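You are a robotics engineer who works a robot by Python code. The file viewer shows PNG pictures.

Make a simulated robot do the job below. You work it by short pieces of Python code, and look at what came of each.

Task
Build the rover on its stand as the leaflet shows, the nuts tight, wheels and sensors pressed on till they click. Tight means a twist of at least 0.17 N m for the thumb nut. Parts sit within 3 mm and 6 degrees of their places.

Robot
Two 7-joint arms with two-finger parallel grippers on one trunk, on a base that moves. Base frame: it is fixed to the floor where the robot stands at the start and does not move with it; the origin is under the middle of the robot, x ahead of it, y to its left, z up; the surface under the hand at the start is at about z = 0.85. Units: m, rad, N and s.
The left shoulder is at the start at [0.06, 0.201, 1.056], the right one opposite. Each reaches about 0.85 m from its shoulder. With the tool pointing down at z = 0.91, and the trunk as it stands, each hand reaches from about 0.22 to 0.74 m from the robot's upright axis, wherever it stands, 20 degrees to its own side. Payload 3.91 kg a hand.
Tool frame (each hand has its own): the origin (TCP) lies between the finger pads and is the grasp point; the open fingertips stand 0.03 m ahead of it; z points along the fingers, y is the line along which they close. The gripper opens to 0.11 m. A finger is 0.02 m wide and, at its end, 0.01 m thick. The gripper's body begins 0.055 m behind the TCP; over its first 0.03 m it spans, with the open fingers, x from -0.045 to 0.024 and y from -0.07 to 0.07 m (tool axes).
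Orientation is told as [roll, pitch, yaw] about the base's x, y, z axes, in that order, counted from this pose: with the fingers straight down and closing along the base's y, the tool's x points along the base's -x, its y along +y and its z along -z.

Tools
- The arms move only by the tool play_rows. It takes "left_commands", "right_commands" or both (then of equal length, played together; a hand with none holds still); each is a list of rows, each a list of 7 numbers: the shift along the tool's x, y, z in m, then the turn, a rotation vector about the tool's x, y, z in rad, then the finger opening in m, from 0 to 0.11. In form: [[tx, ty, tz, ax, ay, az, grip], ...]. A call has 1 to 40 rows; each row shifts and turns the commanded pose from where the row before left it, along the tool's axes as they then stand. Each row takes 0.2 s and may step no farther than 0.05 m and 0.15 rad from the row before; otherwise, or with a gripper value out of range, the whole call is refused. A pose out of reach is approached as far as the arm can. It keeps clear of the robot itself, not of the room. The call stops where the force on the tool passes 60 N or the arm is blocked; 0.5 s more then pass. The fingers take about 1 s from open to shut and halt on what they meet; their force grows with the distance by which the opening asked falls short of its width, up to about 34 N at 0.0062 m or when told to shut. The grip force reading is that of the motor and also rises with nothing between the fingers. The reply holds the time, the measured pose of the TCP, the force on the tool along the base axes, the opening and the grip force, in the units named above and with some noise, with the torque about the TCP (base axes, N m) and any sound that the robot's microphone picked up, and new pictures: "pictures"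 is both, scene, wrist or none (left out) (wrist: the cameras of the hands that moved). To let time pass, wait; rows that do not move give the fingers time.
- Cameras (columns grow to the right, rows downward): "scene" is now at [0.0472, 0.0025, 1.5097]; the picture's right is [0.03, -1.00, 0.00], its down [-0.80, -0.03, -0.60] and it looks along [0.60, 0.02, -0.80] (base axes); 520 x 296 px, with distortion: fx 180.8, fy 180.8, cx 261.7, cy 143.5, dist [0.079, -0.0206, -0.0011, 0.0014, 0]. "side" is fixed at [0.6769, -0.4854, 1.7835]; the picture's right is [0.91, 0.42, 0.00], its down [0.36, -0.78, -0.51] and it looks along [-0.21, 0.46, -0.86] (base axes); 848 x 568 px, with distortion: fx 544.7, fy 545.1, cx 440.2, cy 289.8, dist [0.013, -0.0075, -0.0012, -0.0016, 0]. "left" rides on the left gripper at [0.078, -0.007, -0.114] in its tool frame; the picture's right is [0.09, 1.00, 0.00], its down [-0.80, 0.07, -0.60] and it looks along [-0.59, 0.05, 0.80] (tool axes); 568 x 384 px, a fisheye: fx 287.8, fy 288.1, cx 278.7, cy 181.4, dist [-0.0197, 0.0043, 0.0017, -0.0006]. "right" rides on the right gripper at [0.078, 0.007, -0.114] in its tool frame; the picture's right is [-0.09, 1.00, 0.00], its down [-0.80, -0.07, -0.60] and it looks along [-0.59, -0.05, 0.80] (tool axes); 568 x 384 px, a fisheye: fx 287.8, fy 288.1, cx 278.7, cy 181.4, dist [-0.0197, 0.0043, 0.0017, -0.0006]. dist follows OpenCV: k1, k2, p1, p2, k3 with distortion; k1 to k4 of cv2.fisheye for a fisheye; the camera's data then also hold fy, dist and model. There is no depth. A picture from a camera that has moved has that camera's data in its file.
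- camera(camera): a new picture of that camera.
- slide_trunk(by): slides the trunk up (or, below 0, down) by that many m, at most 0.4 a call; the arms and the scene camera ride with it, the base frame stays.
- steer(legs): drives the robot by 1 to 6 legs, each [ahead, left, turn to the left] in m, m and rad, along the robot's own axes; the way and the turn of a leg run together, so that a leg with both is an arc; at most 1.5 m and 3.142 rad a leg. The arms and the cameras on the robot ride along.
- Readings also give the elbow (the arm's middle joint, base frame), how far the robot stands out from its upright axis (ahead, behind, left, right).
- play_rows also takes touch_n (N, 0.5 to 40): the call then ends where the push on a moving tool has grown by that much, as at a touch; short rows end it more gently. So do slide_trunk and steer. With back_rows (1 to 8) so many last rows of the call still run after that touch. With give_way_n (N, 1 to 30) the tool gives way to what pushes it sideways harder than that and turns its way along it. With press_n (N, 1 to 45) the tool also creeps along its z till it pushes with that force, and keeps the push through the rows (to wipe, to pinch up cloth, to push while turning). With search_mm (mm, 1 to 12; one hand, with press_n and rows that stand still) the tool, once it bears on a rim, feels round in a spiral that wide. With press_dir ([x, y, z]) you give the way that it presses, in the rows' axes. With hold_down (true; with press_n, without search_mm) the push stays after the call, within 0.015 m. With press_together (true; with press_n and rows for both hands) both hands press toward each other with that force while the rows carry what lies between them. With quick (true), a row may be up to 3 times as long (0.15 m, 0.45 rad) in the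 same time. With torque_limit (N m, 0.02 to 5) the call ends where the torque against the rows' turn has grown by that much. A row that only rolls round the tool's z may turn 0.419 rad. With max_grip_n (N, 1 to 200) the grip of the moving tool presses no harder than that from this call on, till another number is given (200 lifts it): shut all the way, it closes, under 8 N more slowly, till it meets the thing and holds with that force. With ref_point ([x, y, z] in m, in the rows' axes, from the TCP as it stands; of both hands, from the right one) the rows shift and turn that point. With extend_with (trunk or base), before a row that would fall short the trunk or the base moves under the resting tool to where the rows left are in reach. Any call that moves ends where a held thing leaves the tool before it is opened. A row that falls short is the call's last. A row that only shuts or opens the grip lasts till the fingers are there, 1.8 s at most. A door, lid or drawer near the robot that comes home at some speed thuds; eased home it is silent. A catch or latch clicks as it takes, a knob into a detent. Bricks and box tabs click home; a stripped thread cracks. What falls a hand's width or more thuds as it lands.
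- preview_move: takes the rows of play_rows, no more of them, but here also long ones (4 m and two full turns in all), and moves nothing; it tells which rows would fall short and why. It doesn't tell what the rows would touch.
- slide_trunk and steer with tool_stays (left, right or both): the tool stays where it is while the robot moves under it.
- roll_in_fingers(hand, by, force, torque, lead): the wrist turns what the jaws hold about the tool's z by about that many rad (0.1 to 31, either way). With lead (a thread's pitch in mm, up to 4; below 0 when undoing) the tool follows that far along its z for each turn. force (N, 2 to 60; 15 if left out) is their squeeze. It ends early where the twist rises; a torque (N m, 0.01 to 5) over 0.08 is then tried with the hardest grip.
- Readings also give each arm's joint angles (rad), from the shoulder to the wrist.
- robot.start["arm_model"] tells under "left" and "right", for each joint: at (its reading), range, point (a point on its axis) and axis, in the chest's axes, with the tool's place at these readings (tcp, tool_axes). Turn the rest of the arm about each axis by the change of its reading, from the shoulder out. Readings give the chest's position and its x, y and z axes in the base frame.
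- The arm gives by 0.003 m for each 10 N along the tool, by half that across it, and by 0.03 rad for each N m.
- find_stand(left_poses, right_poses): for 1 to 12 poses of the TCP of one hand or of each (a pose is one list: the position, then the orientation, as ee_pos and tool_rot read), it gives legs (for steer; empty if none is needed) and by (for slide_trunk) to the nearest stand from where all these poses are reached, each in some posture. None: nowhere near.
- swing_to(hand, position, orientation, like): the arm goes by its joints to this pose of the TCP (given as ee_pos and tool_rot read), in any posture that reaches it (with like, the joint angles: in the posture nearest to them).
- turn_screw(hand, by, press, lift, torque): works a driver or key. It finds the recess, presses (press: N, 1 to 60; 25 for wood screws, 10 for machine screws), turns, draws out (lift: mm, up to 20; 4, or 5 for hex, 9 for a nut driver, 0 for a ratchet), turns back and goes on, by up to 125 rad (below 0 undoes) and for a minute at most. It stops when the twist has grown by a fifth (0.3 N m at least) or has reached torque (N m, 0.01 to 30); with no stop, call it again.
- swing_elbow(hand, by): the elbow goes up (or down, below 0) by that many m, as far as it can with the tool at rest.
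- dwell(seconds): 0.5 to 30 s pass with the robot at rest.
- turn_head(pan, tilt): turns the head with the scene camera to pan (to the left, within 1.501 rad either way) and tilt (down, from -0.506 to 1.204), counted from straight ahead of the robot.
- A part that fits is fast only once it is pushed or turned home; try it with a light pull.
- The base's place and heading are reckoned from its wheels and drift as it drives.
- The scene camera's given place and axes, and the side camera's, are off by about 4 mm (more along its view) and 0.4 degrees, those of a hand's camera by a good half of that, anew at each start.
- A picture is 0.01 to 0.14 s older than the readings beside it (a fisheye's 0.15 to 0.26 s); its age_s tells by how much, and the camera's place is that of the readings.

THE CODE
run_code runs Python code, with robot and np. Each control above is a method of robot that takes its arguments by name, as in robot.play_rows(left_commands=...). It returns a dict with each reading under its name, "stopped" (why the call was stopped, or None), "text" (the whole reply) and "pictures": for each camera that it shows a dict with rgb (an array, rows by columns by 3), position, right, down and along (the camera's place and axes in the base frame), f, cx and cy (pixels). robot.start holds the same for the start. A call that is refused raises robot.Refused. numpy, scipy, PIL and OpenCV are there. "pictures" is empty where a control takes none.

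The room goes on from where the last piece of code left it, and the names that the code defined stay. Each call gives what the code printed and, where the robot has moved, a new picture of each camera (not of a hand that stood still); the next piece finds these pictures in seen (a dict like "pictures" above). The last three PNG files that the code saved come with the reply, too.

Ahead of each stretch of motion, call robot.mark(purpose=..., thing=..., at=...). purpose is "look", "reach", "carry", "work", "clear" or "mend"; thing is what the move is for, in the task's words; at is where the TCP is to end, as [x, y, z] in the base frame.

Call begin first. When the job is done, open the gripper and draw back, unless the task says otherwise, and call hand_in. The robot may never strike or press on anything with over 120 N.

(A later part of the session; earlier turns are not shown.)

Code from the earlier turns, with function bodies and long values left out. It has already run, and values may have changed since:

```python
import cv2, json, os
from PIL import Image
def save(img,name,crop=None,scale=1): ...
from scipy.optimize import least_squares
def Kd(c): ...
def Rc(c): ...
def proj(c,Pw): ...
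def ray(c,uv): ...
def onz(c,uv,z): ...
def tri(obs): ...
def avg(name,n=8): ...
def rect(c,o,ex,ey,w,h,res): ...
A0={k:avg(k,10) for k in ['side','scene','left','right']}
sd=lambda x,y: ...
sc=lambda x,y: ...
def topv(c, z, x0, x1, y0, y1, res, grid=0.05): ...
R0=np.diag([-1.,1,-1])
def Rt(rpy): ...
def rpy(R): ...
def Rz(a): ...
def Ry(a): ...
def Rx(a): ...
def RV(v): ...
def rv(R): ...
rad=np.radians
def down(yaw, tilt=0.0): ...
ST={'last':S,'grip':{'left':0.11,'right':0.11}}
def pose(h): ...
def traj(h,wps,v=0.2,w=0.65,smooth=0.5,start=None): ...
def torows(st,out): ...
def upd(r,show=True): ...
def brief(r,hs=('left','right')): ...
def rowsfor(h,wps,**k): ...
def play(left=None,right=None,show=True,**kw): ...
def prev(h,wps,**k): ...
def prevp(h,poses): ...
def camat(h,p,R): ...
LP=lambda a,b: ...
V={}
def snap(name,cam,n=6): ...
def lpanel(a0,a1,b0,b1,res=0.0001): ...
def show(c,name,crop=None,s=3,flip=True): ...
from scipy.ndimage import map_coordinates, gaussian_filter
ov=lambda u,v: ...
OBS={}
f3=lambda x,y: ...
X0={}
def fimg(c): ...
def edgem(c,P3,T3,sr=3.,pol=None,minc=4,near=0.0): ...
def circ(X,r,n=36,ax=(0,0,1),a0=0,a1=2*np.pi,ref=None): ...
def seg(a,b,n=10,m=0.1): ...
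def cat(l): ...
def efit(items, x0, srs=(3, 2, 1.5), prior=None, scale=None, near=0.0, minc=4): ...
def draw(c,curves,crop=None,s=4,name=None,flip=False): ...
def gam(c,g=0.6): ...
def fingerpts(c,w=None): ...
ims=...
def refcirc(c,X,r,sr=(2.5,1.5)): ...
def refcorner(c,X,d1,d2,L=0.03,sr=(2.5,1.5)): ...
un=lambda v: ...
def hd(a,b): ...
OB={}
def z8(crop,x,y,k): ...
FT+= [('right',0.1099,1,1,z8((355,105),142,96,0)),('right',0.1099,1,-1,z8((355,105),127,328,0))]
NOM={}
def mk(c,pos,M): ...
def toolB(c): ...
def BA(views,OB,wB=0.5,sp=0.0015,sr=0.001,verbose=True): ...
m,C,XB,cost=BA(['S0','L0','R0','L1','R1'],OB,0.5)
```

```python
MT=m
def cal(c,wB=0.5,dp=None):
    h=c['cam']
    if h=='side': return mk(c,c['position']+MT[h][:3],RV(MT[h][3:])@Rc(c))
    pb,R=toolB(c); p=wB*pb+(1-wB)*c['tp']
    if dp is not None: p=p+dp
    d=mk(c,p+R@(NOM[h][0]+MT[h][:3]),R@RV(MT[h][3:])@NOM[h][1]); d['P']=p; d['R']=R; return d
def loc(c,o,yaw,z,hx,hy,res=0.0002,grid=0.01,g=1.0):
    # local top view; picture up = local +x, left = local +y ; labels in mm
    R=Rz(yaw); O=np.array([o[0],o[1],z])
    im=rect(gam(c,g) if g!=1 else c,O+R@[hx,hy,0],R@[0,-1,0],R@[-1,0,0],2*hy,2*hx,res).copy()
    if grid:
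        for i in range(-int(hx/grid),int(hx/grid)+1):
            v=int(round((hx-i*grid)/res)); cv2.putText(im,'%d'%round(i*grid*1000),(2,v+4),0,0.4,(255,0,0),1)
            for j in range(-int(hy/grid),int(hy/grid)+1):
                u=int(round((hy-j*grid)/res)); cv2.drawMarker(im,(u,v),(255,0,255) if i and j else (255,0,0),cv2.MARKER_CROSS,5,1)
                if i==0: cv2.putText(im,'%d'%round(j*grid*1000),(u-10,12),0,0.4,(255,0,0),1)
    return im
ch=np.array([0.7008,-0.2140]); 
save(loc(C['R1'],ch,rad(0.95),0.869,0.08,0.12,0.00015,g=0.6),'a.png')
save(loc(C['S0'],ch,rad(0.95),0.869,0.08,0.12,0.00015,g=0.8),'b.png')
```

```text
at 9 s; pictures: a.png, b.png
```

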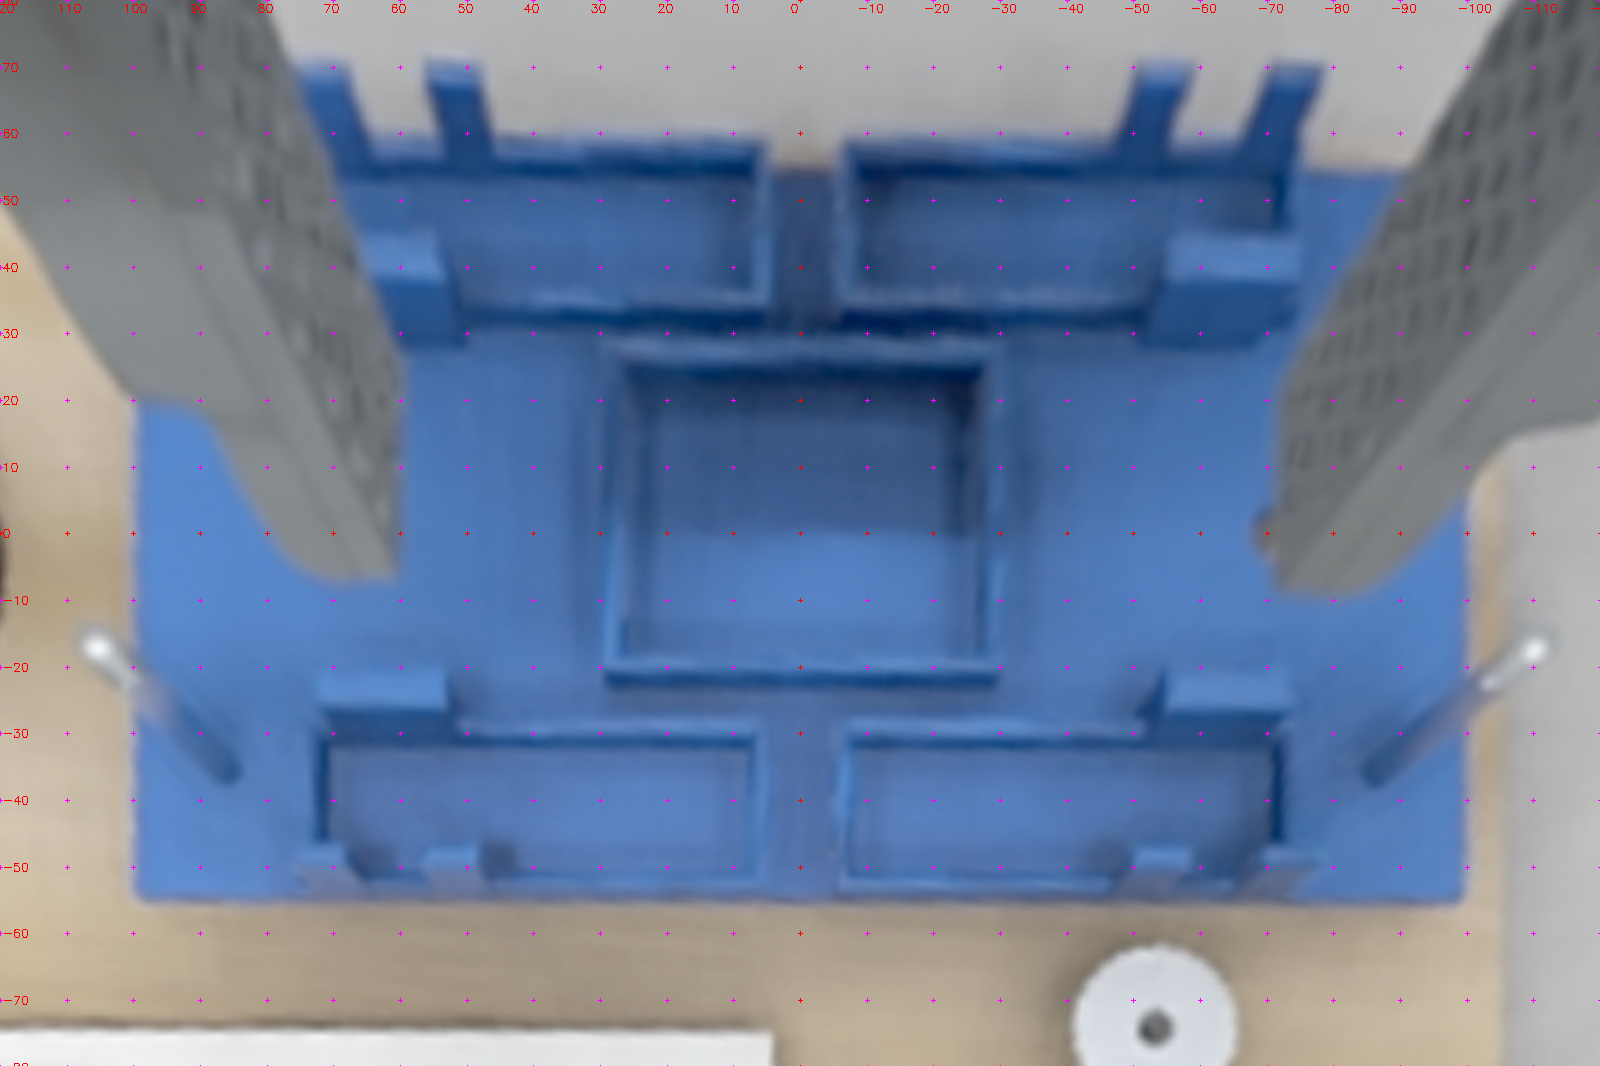

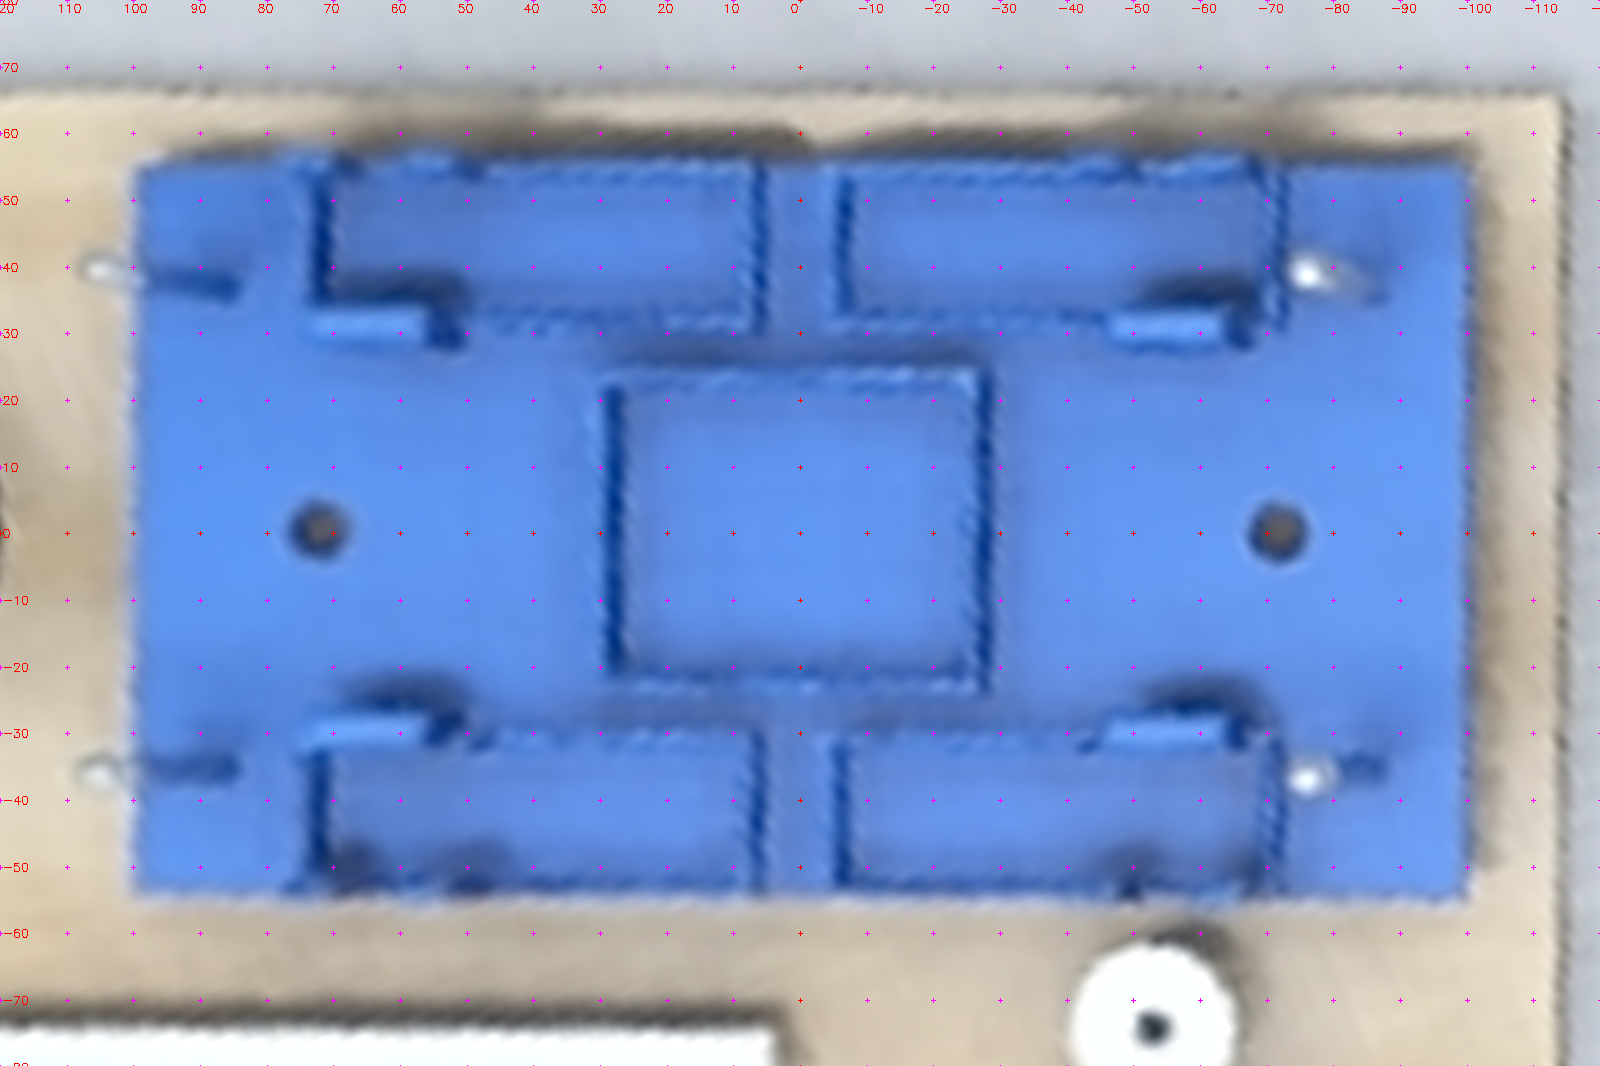

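```python
def lookpose(h,tgt,dist,az,fromvert,ang=rad(25)):
    d=np.array([np.cos(az)*np.sin(fromvert),np.sin(az)*np.sin(fromvert),-np.cos(fromvert)])
    R=down(az,fromvert-ang); return np.array(tgt)-dist*d-R@NOM[h][0],R
stand=np.array([0.3807,0.2499,0.872]); syaw=rad(-4.55)
pl,Rl=lookpose('left',stand+[0,0.01,0.01],0.37,rad(-65),rad(55)); print(pl,rpy(Rl))
wl=[dict(p=pl,R=Rl)]
cyaw=rad(0.95); chs=np.array([0.7011,-0.2140,0.869])
wr=[dict(p=[0.699,-0.214,0.95],R=down(cyaw),v=0.08),dict(p=[chs[0],chs[1],0.917],v=0.05)]
prev('left',wl); prev('right',wr)
robot.mark(purpose='reach',thing='chassis',at=[chs[0],chs[1],0.9])
r=play(left=rowsfor('left',wl,v=0.16),right=rowsfor('right',wr))
cl=snap('L2','left'); cr=snap('R2','right'); snap('S2','side')
for c in (cl,cr): print('B-A',toolB(c)[0]-c['tp'])
save(loc(cal(cr),chs,cyaw,0.869,0.08,0.12,0.00015,g=0.6),'a.png')
show(cl,'b.png')
```

```text
[0.3116 0.4247 1.0345] [ 0.     -0.5236 -1.1345]
left 12 every row is in reach
right 10 every row is in reach
t 11.8 stopped: None
  l p [0.3109, 0.4249, 1.0369] rot [-0.002, -0.524, -1.134] F [0.0, 0.2, -0.3] M [0.01, -0.03, 0.0] w 0.11 gf 0.0
  r p [0.7023, -0.2115, 0.9157] rot [0.003, -0.005, 0.018] F [-0.3, -0.4, -0.5] M [0.0, 0.03, 0.0] w 0.0801 gf 0.1
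  > left joints allow a turn about the tool's z of: [0.873, -5.061]
  > right joints allow a turn about the tool's z of: [2.967, -2.967]
B-A [ 0.002  -0.0006 -0.0003]
B-A [ 0.0004 -0.0013 -0.0005]
at 12 s; pictures: scene, right, left, side, a.png, b.png
```

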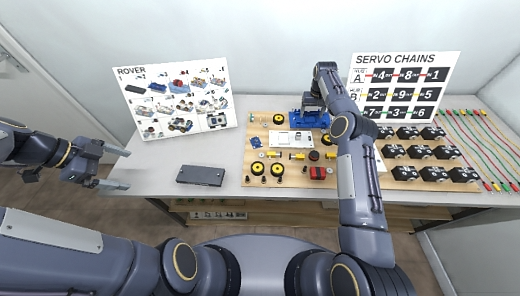

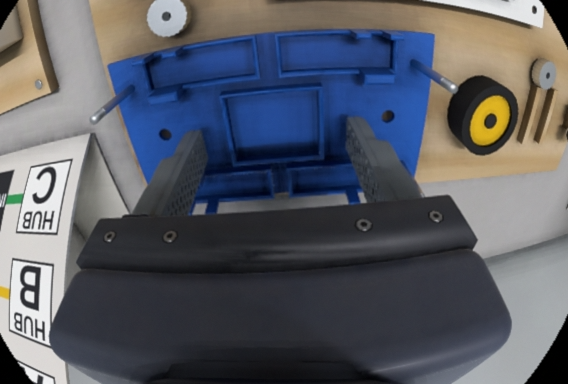

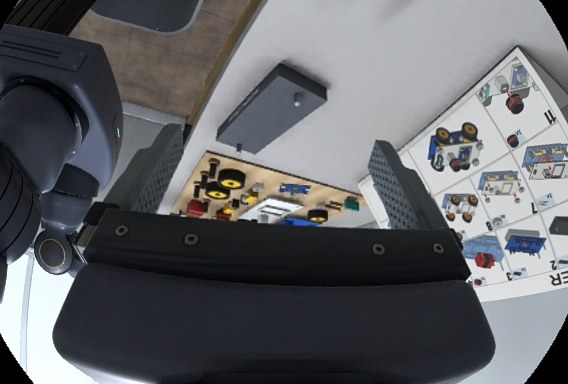

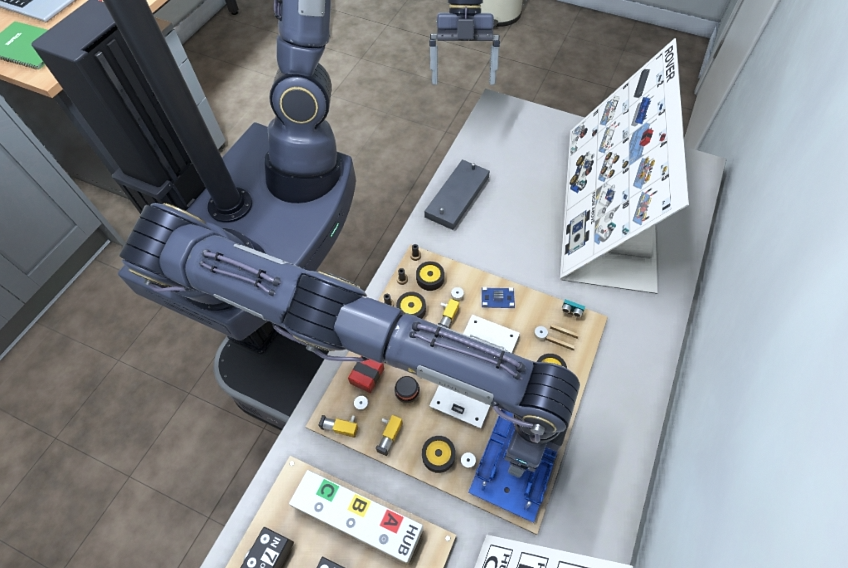

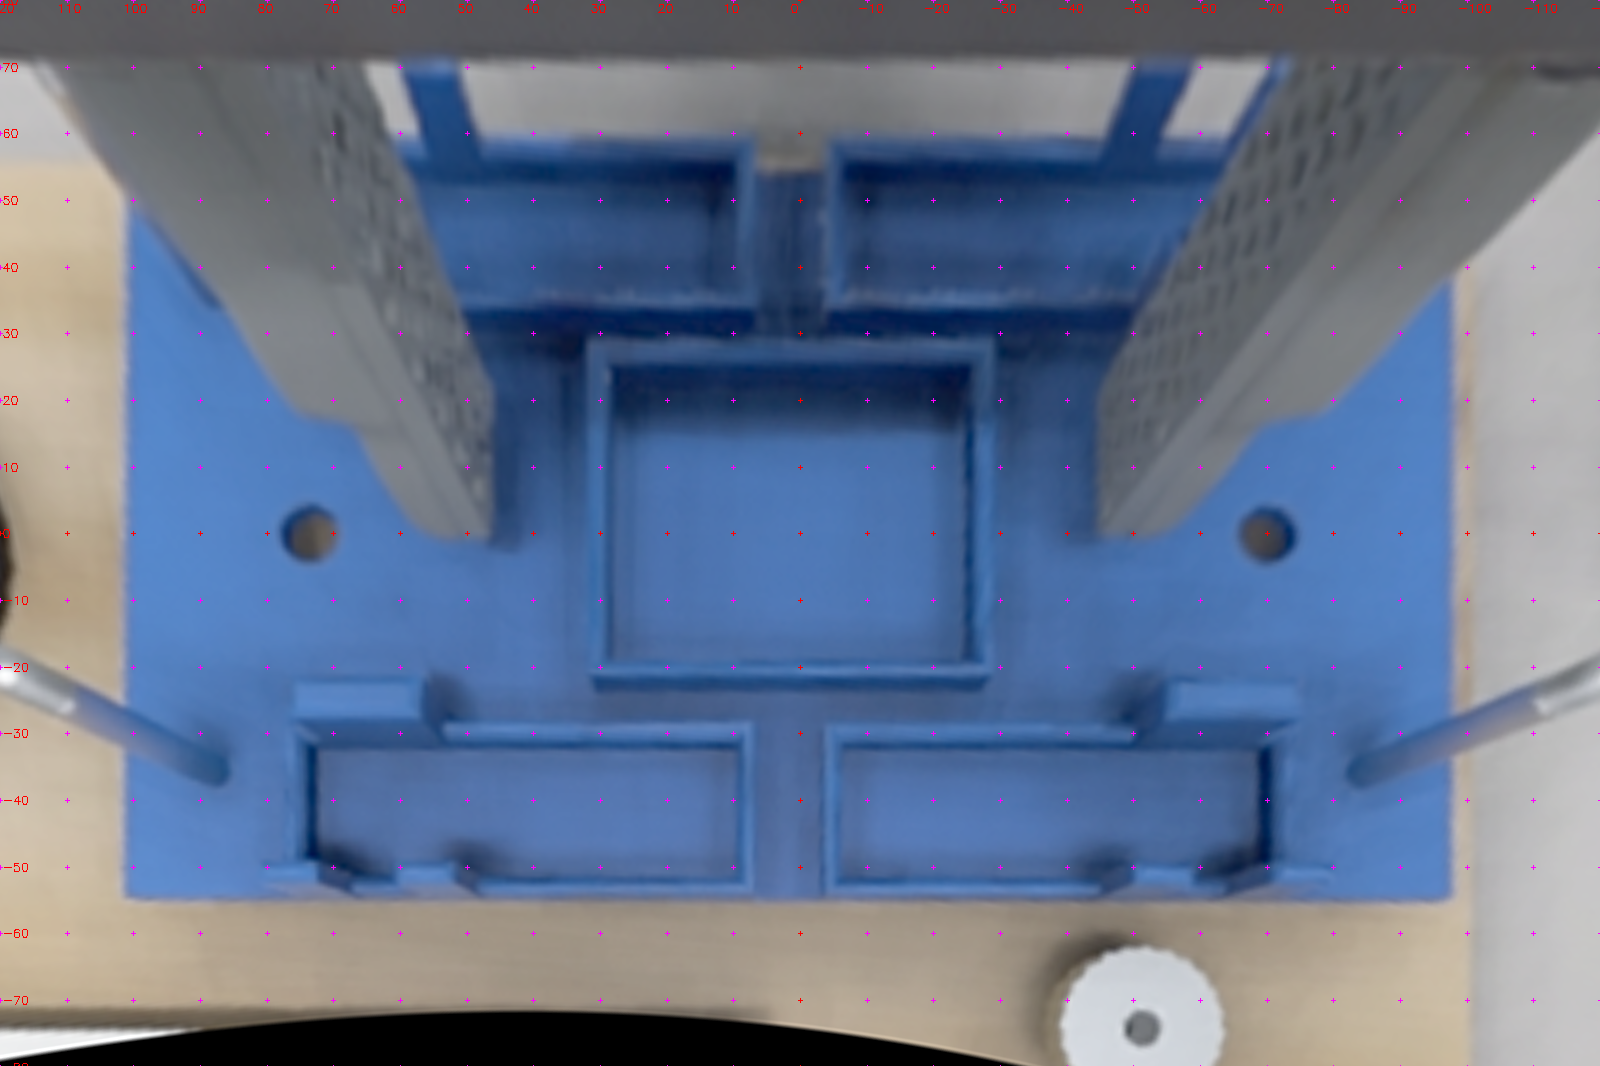

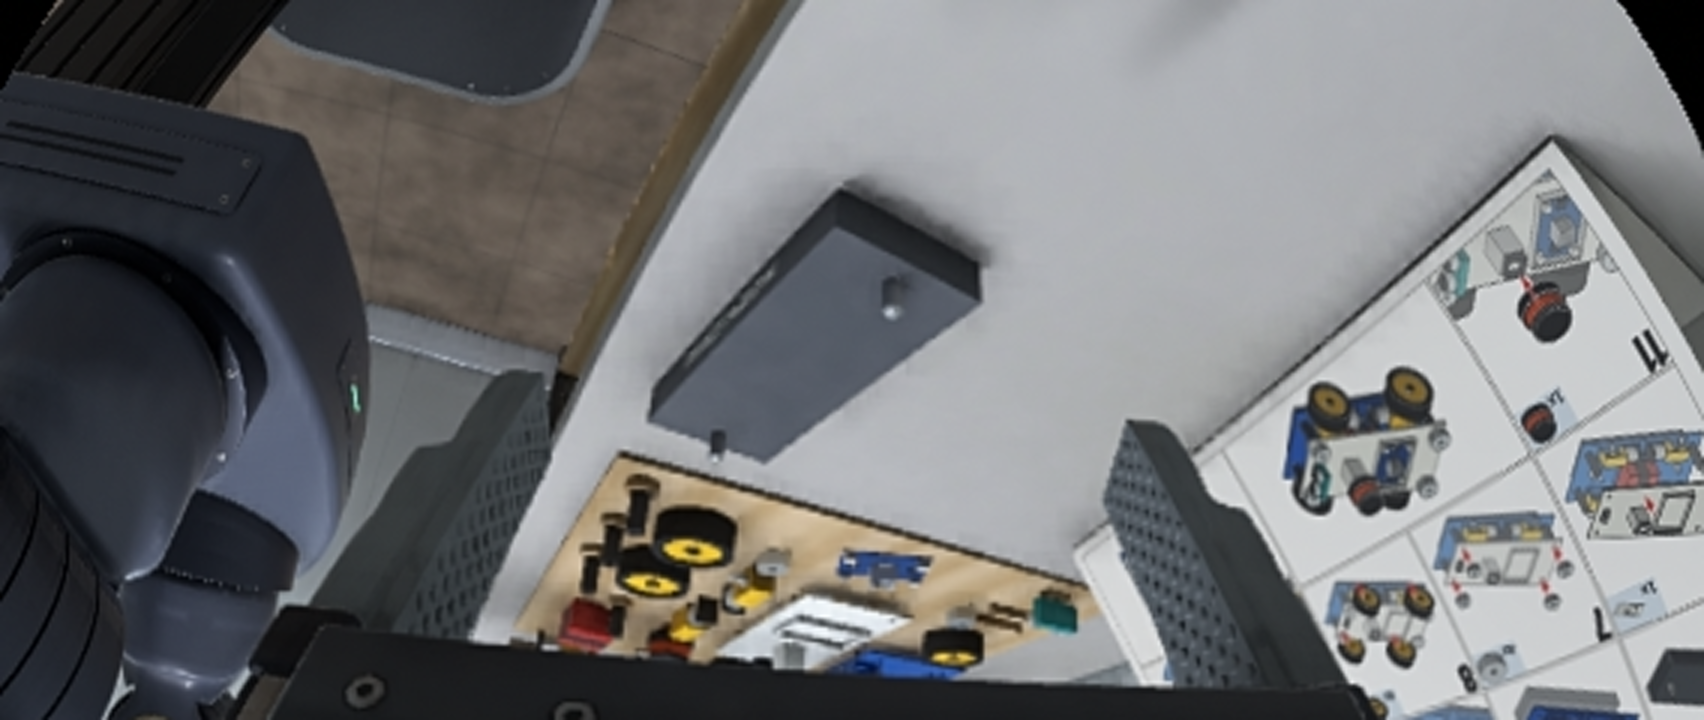

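```python
def rel(h,d=(0,0,0),n=1,g=None,dR=None,R=None):
    # n equal rows for a shift d given in base axes (and a base-axes rotation vector dR)
    R=pose(h)[1] if R is None else R; g=ST['grip'][h] if g is None else g
    out=[(np.array(d,float)*(i+1)/n,(RV(np.array(dR,float)*(i+1)/n)@R if dR is not None else R),g) for i in range(n)]
    return torows((np.zeros(3),R),out)
def hold(h,n=1,g=None): return [[0,0,0,0,0,0,ST['grip'][h] if g is None else g]]*n
def now(h,name=None,n=4):
    c=snap(name or 'tmp_'+h,h,n); return c
r=play(right=rel('right',(-0.0008,0,-0.010),2,g=0.072)+rel('right',(0,0,-0.009),6,g=0.072),touch_n=3)
c=snap('R3','right'); print('B',toolB(c)[0])
save(loc(cal(c,1),chs,cyaw,0.869,0.08,0.12,0.00015,g=0.6),'a.png')
```

```text
t 14.1 stopped: stopped in row 8 (right hand): the force on the tool changed by as much as was asked; the commanded pose now lies on the row's line, as far along as the tool got
  r p [0.7012, -0.213, 0.8991] rot [0.001, -0.005, 0.018] F [1.0, 0.2, 1.5] M [-0.02, 0.0, 0.02] w 0.0722 gf 0.4
  > right joints allow a turn about the tool's z of: [2.967, -2.967]
  > stopped in row 8 (right hand): the force on the tool changed by as much as was asked; the commanded pose now lies on the row's line, as far along as the tool got
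B [ 0.7025 -0.2124  0.8985]
at 14 s; pictures: scene, right, side, a.png
```

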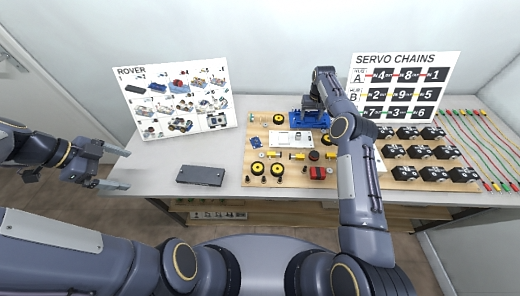

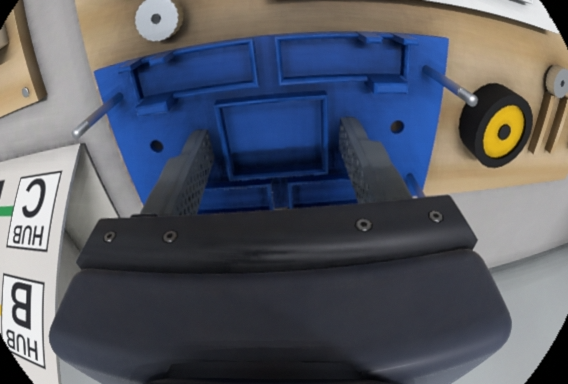

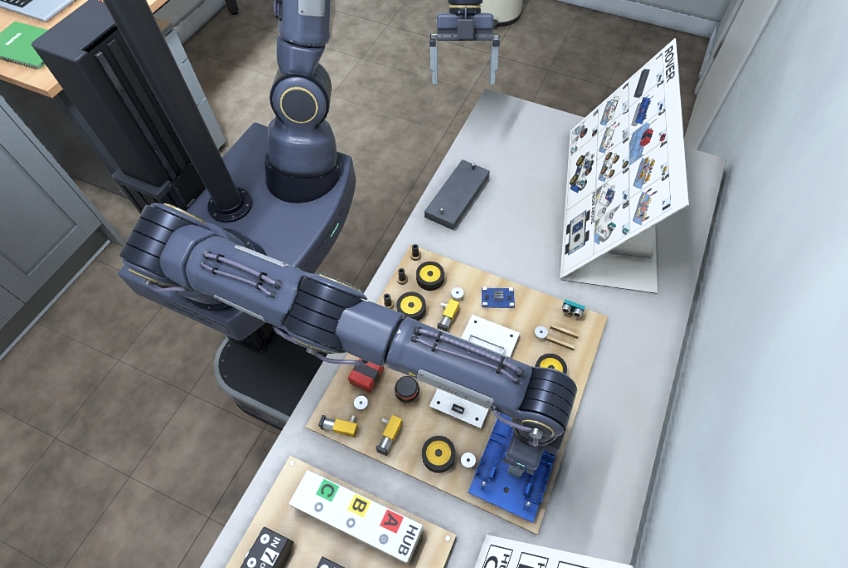

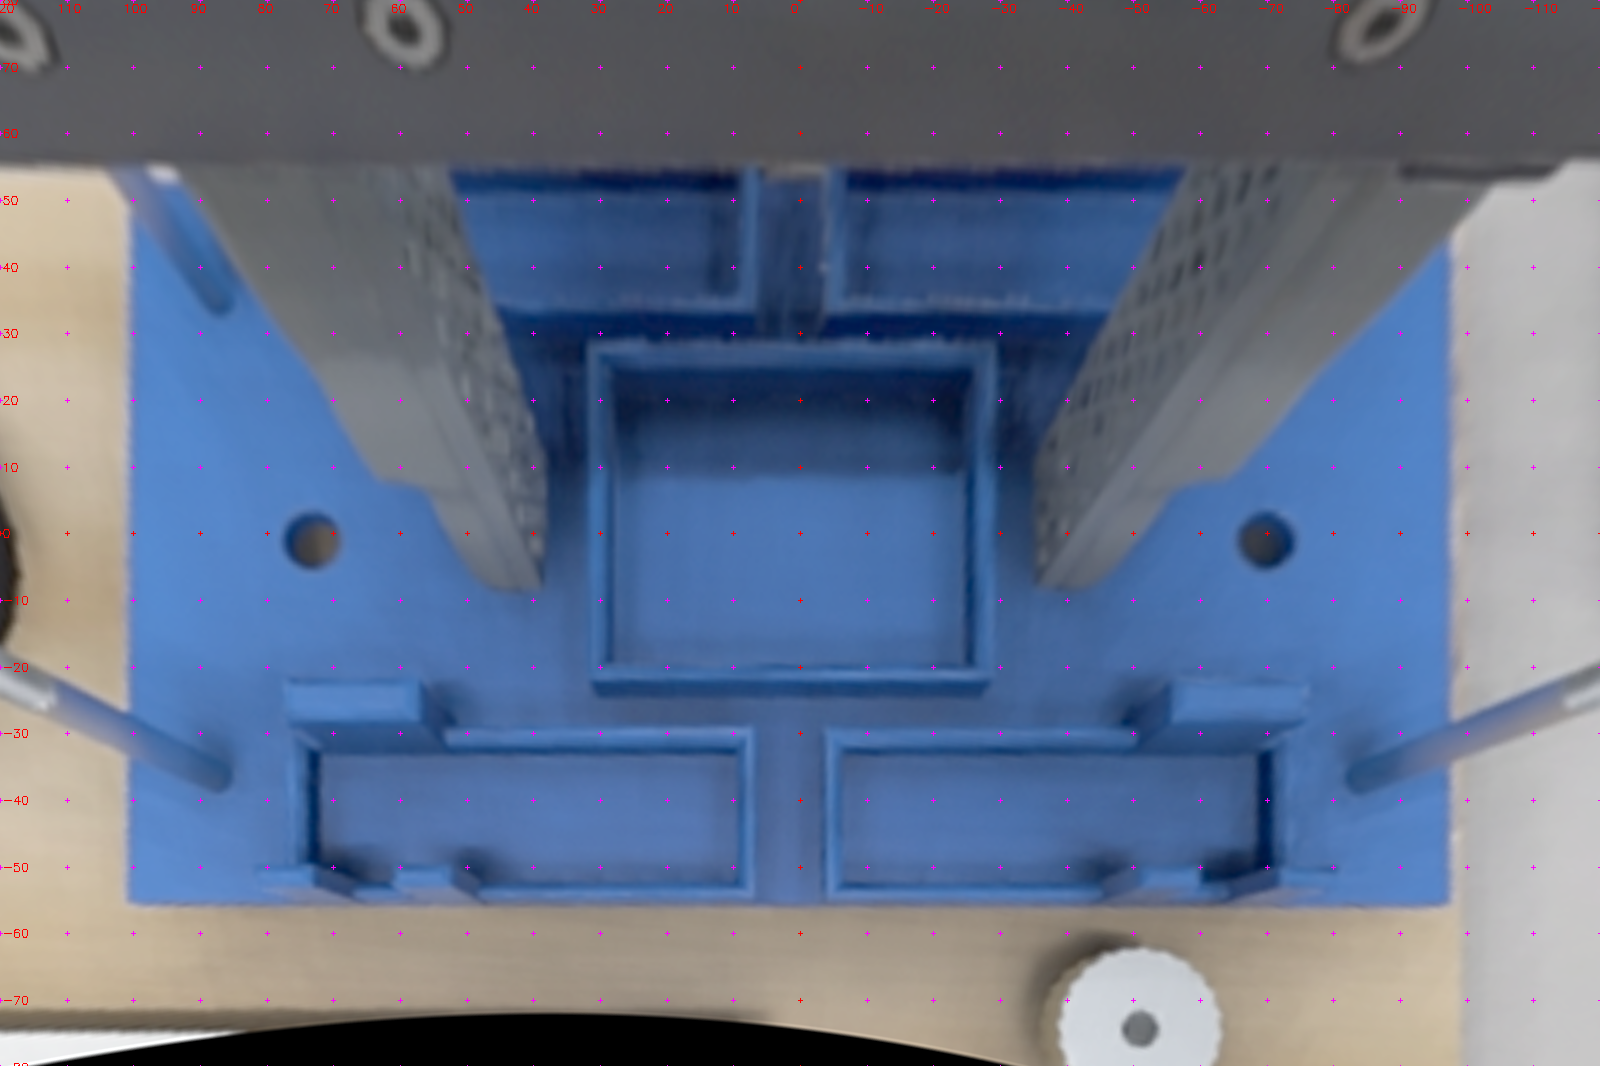

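```python
r=play(right=rel('right',(0,0,0.0008),1)+hold('right',1,g=0.0))
c=snap('R4','right'); print('B',toolB(c)[0])
def rectloop(hx,hy,z=0,n=12):
    k=[[hx,hy,z],[hx,-hy,z],[-hx,-hy,z],[-hx,hy,z]]
    return [seg(k[i],k[(i+1)%4],n) for i in range(4)]
def T6(x,PT):
    R=RV(x[3:6]); return PT[0]@R.T+x[:3],PT[1]@R.T
def T4(x,PT):
    R=Rz(x[3]); return PT[0]@R.T+x[:3],PT[1]@R.T
CHM=cat([seg([-0.055,-0.1,0],[-0.055,0.1,0],40,0.02),seg([-0.055,0.1,0],[0.02,0.1,0],14),seg([-0.055,-0.1,0],[0.02,-0.1,0],14),circ([0,0.072,0],0.0043,16),circ([0,-0.072,0],0.0043,16)])
def toolcam(c):
    h=c['cam']; return mk(c,R0@(NOM[h][0]+MT[h][:3]),R0@RV(MT[h][3:])@NOM[h][1])   # frame = tool turned upright (x away from camera, z up)
tc=toolcam(c)
x,e,n=efit([(tc,lambda x:T6(x,CHM))],[-0.0015,0,-0.031,0,0,0],srs=(4,2,1.5)); print(x,e,n)
draw(gam(tc),[T6(x,CHM)],(60,10,480,220),4,'a.png')
prev('right',[dict(p=[0.70,-0.214,0.925],v=0.06),dict(p=[0.66,-0.19,0.99]),dict(p=[0.40,0.21,0.99],R=down(syaw)),dict(p=[stand[0],stand[1],0.94],v=0.1)])
```

```text
t 16.1 stopped: None
  r p [0.7015, -0.2127, 0.8996] rot [-0.001, 0.003, 0.019] F [-0.1, 0.7, 0.0] M [0.08, -0.09, 0.03] w 0.0572 gf 34.1
  > right joints allow a turn about the tool's z of: [2.967, -2.967]
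B [ 0.7005 -0.2119  0.9002]
[-0.0019 -0.     -0.0309  0.0005 -0.0089 -0.0052] 0.1352756242912624 98
right 22 every row is in reach
at 16 s; pictures: scene, right, side, a.png
```

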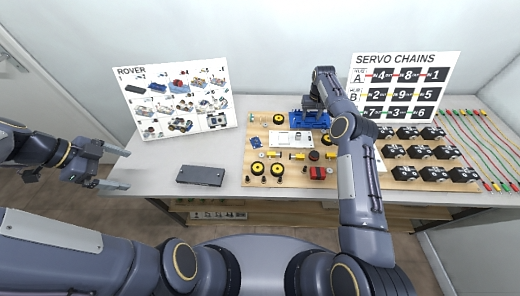

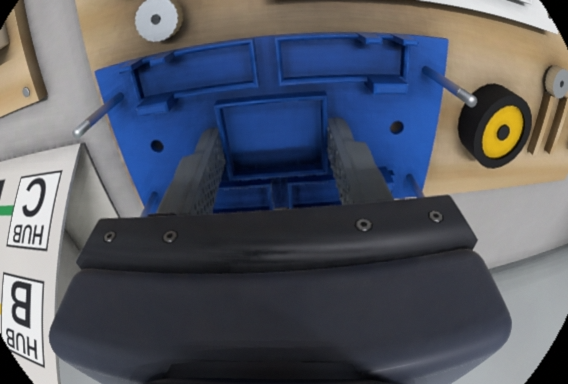

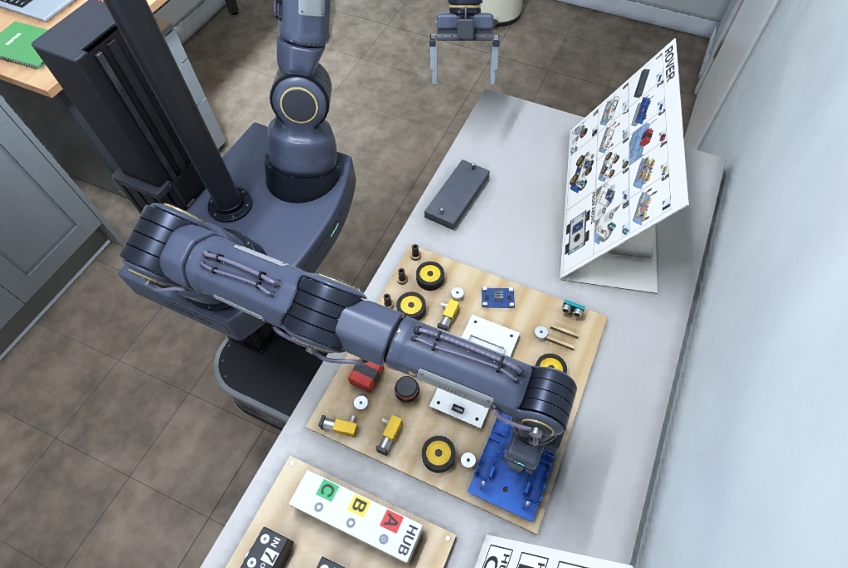

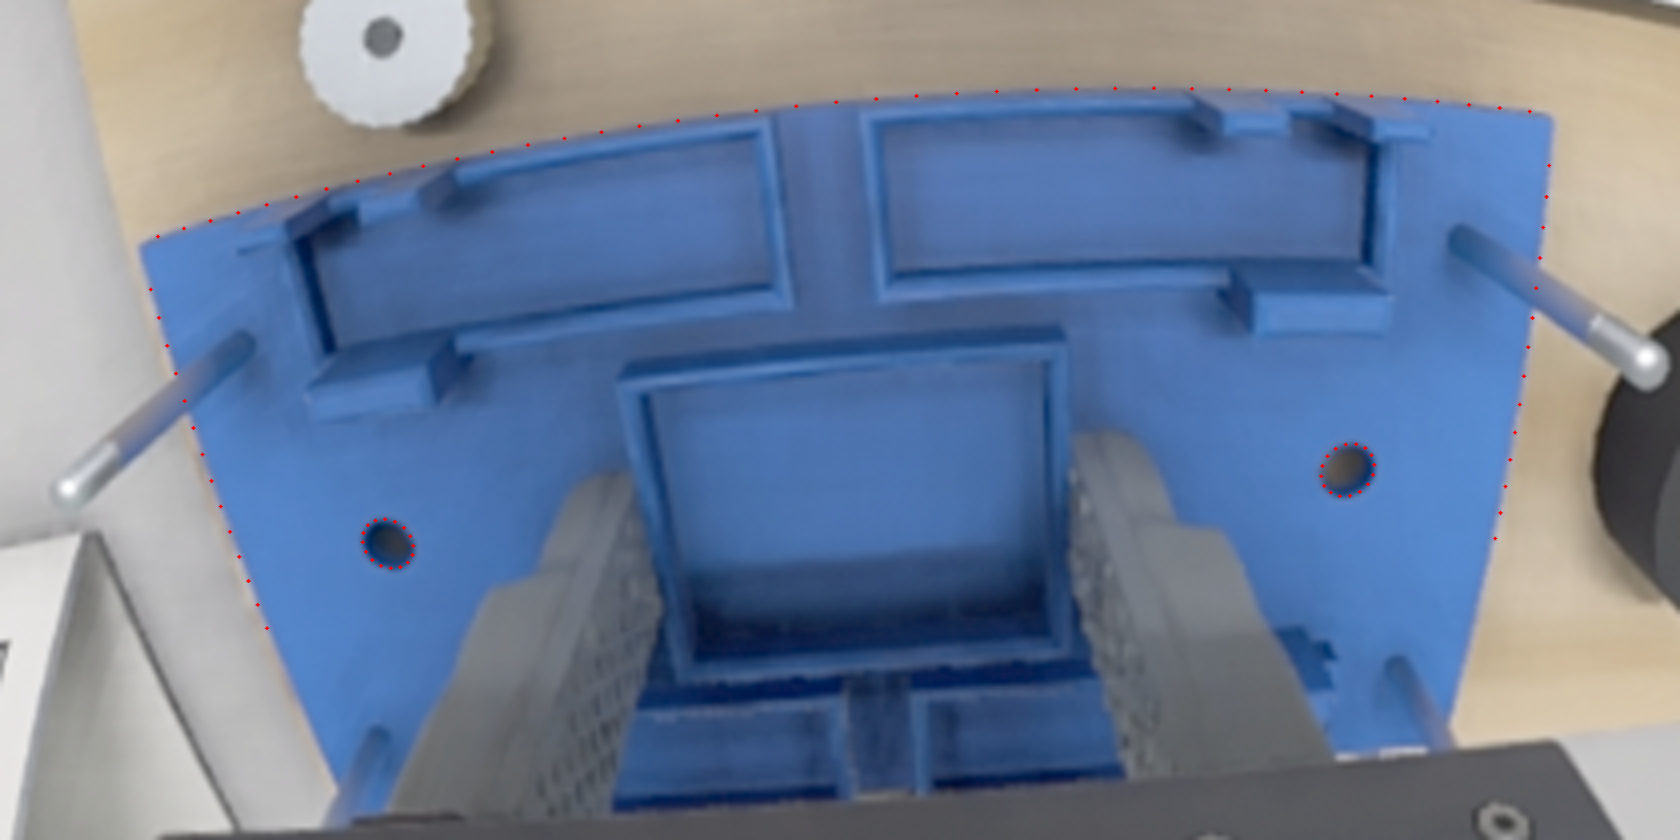

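```python
EST={}
def pose(h):
    L=ST['last']; key=(h,L['clock'])
    if EST.get(h,(None,))[0]!=key:
        c=dict(robot.camera(camera=h)['pictures'][h]); c['cam']=h; pb,Rb=toolB(c)
        pa=np.array(L[h+'_ee_pos'],float); Ra=Rt(L[h+'_tool_rot'])
        EST[h]=(key,(pa+pb)/2,Ra@RV(0.5*rv(Ra.T@Rb)),pa,Ra)
    return EST[h][1].copy(),EST[h][2].copy()
def snap(name,cam,n=5):
    c=avg(cam,n); L=ST['last']
    if cam in('left','right'):
        c['tp']=np.array(L[cam+'_ee_pos'],float); c['tR']=Rt(L[cam+'_tool_rot']); c['w']=L[cam+'_width']
    c['cam']=cam; V[name]=c; return c
def cal(c,wB=0.5,dp=None):
    h=c['cam']
    if h=='side': return mk(c,c['position']+MT[h][:3],RV(MT[h][3:])@Rc(c))
    pb,R=toolB(c); p=wB*pb+(1-wB)*c['tp']; R=R@RV(0.5*rv(R.T@c['tR']))
    if dp is not None: p=p+dp
    d=mk(c,p+R@(NOM[h][0]+MT[h][:3]),R@RV(MT[h][3:])@NOM[h][1]); d['P']=p; d['R']=R; return d
Rg=down(syaw+0.005); pg=stand+Rz(syaw)@[0.0019,0,0]
robot.mark(purpose='carry',thing='chassis',at=[pg[0],pg[1],0.907])
p,R=pose('right')
r=play(right=rowsfor('right',[dict(p=p+[-0.001,0,0.025],v=0.06),dict(p=[0.66,-0.19,0.99]),dict(p=[0.40,0.21,0.99],R=Rg),dict(p=[pg[0],pg[1],0.935],v=0.08)]))
cr=snap('R5','right'); cl=snap('L3','left'); snap('S3','side')
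tc=toolcam(cr)
xin,e,n=efit([(tc,lambda x:T6(x,CHM))],x,srs=(4,2,1.5)); print(xin,e,n); print(pose('right')[0],pg)
show(cl,'a.png',(160,20,400,220),6); show(gam(cr),'b.png')
```

```text
t 21.9 stopped: None
  r p [0.3842, 0.2502, 0.9346] rot [0.001, -0.005, -0.078] F [-0.9, 0.8, -1.6] M [0.0, 0.01, -0.01] w 0.0572 gf 33.7
  > right joints allow a turn about the tool's z of: [2.269, -4.538]
[-0.0019  0.     -0.0309 -0.0002 -0.0053 -0.0055] 0.11302753889689823 86
[0.3842 0.2502 0.9343] [0.3826 0.2497 0.872 ]
at 22 s; pictures: scene, right, side, a.png, b.png
```

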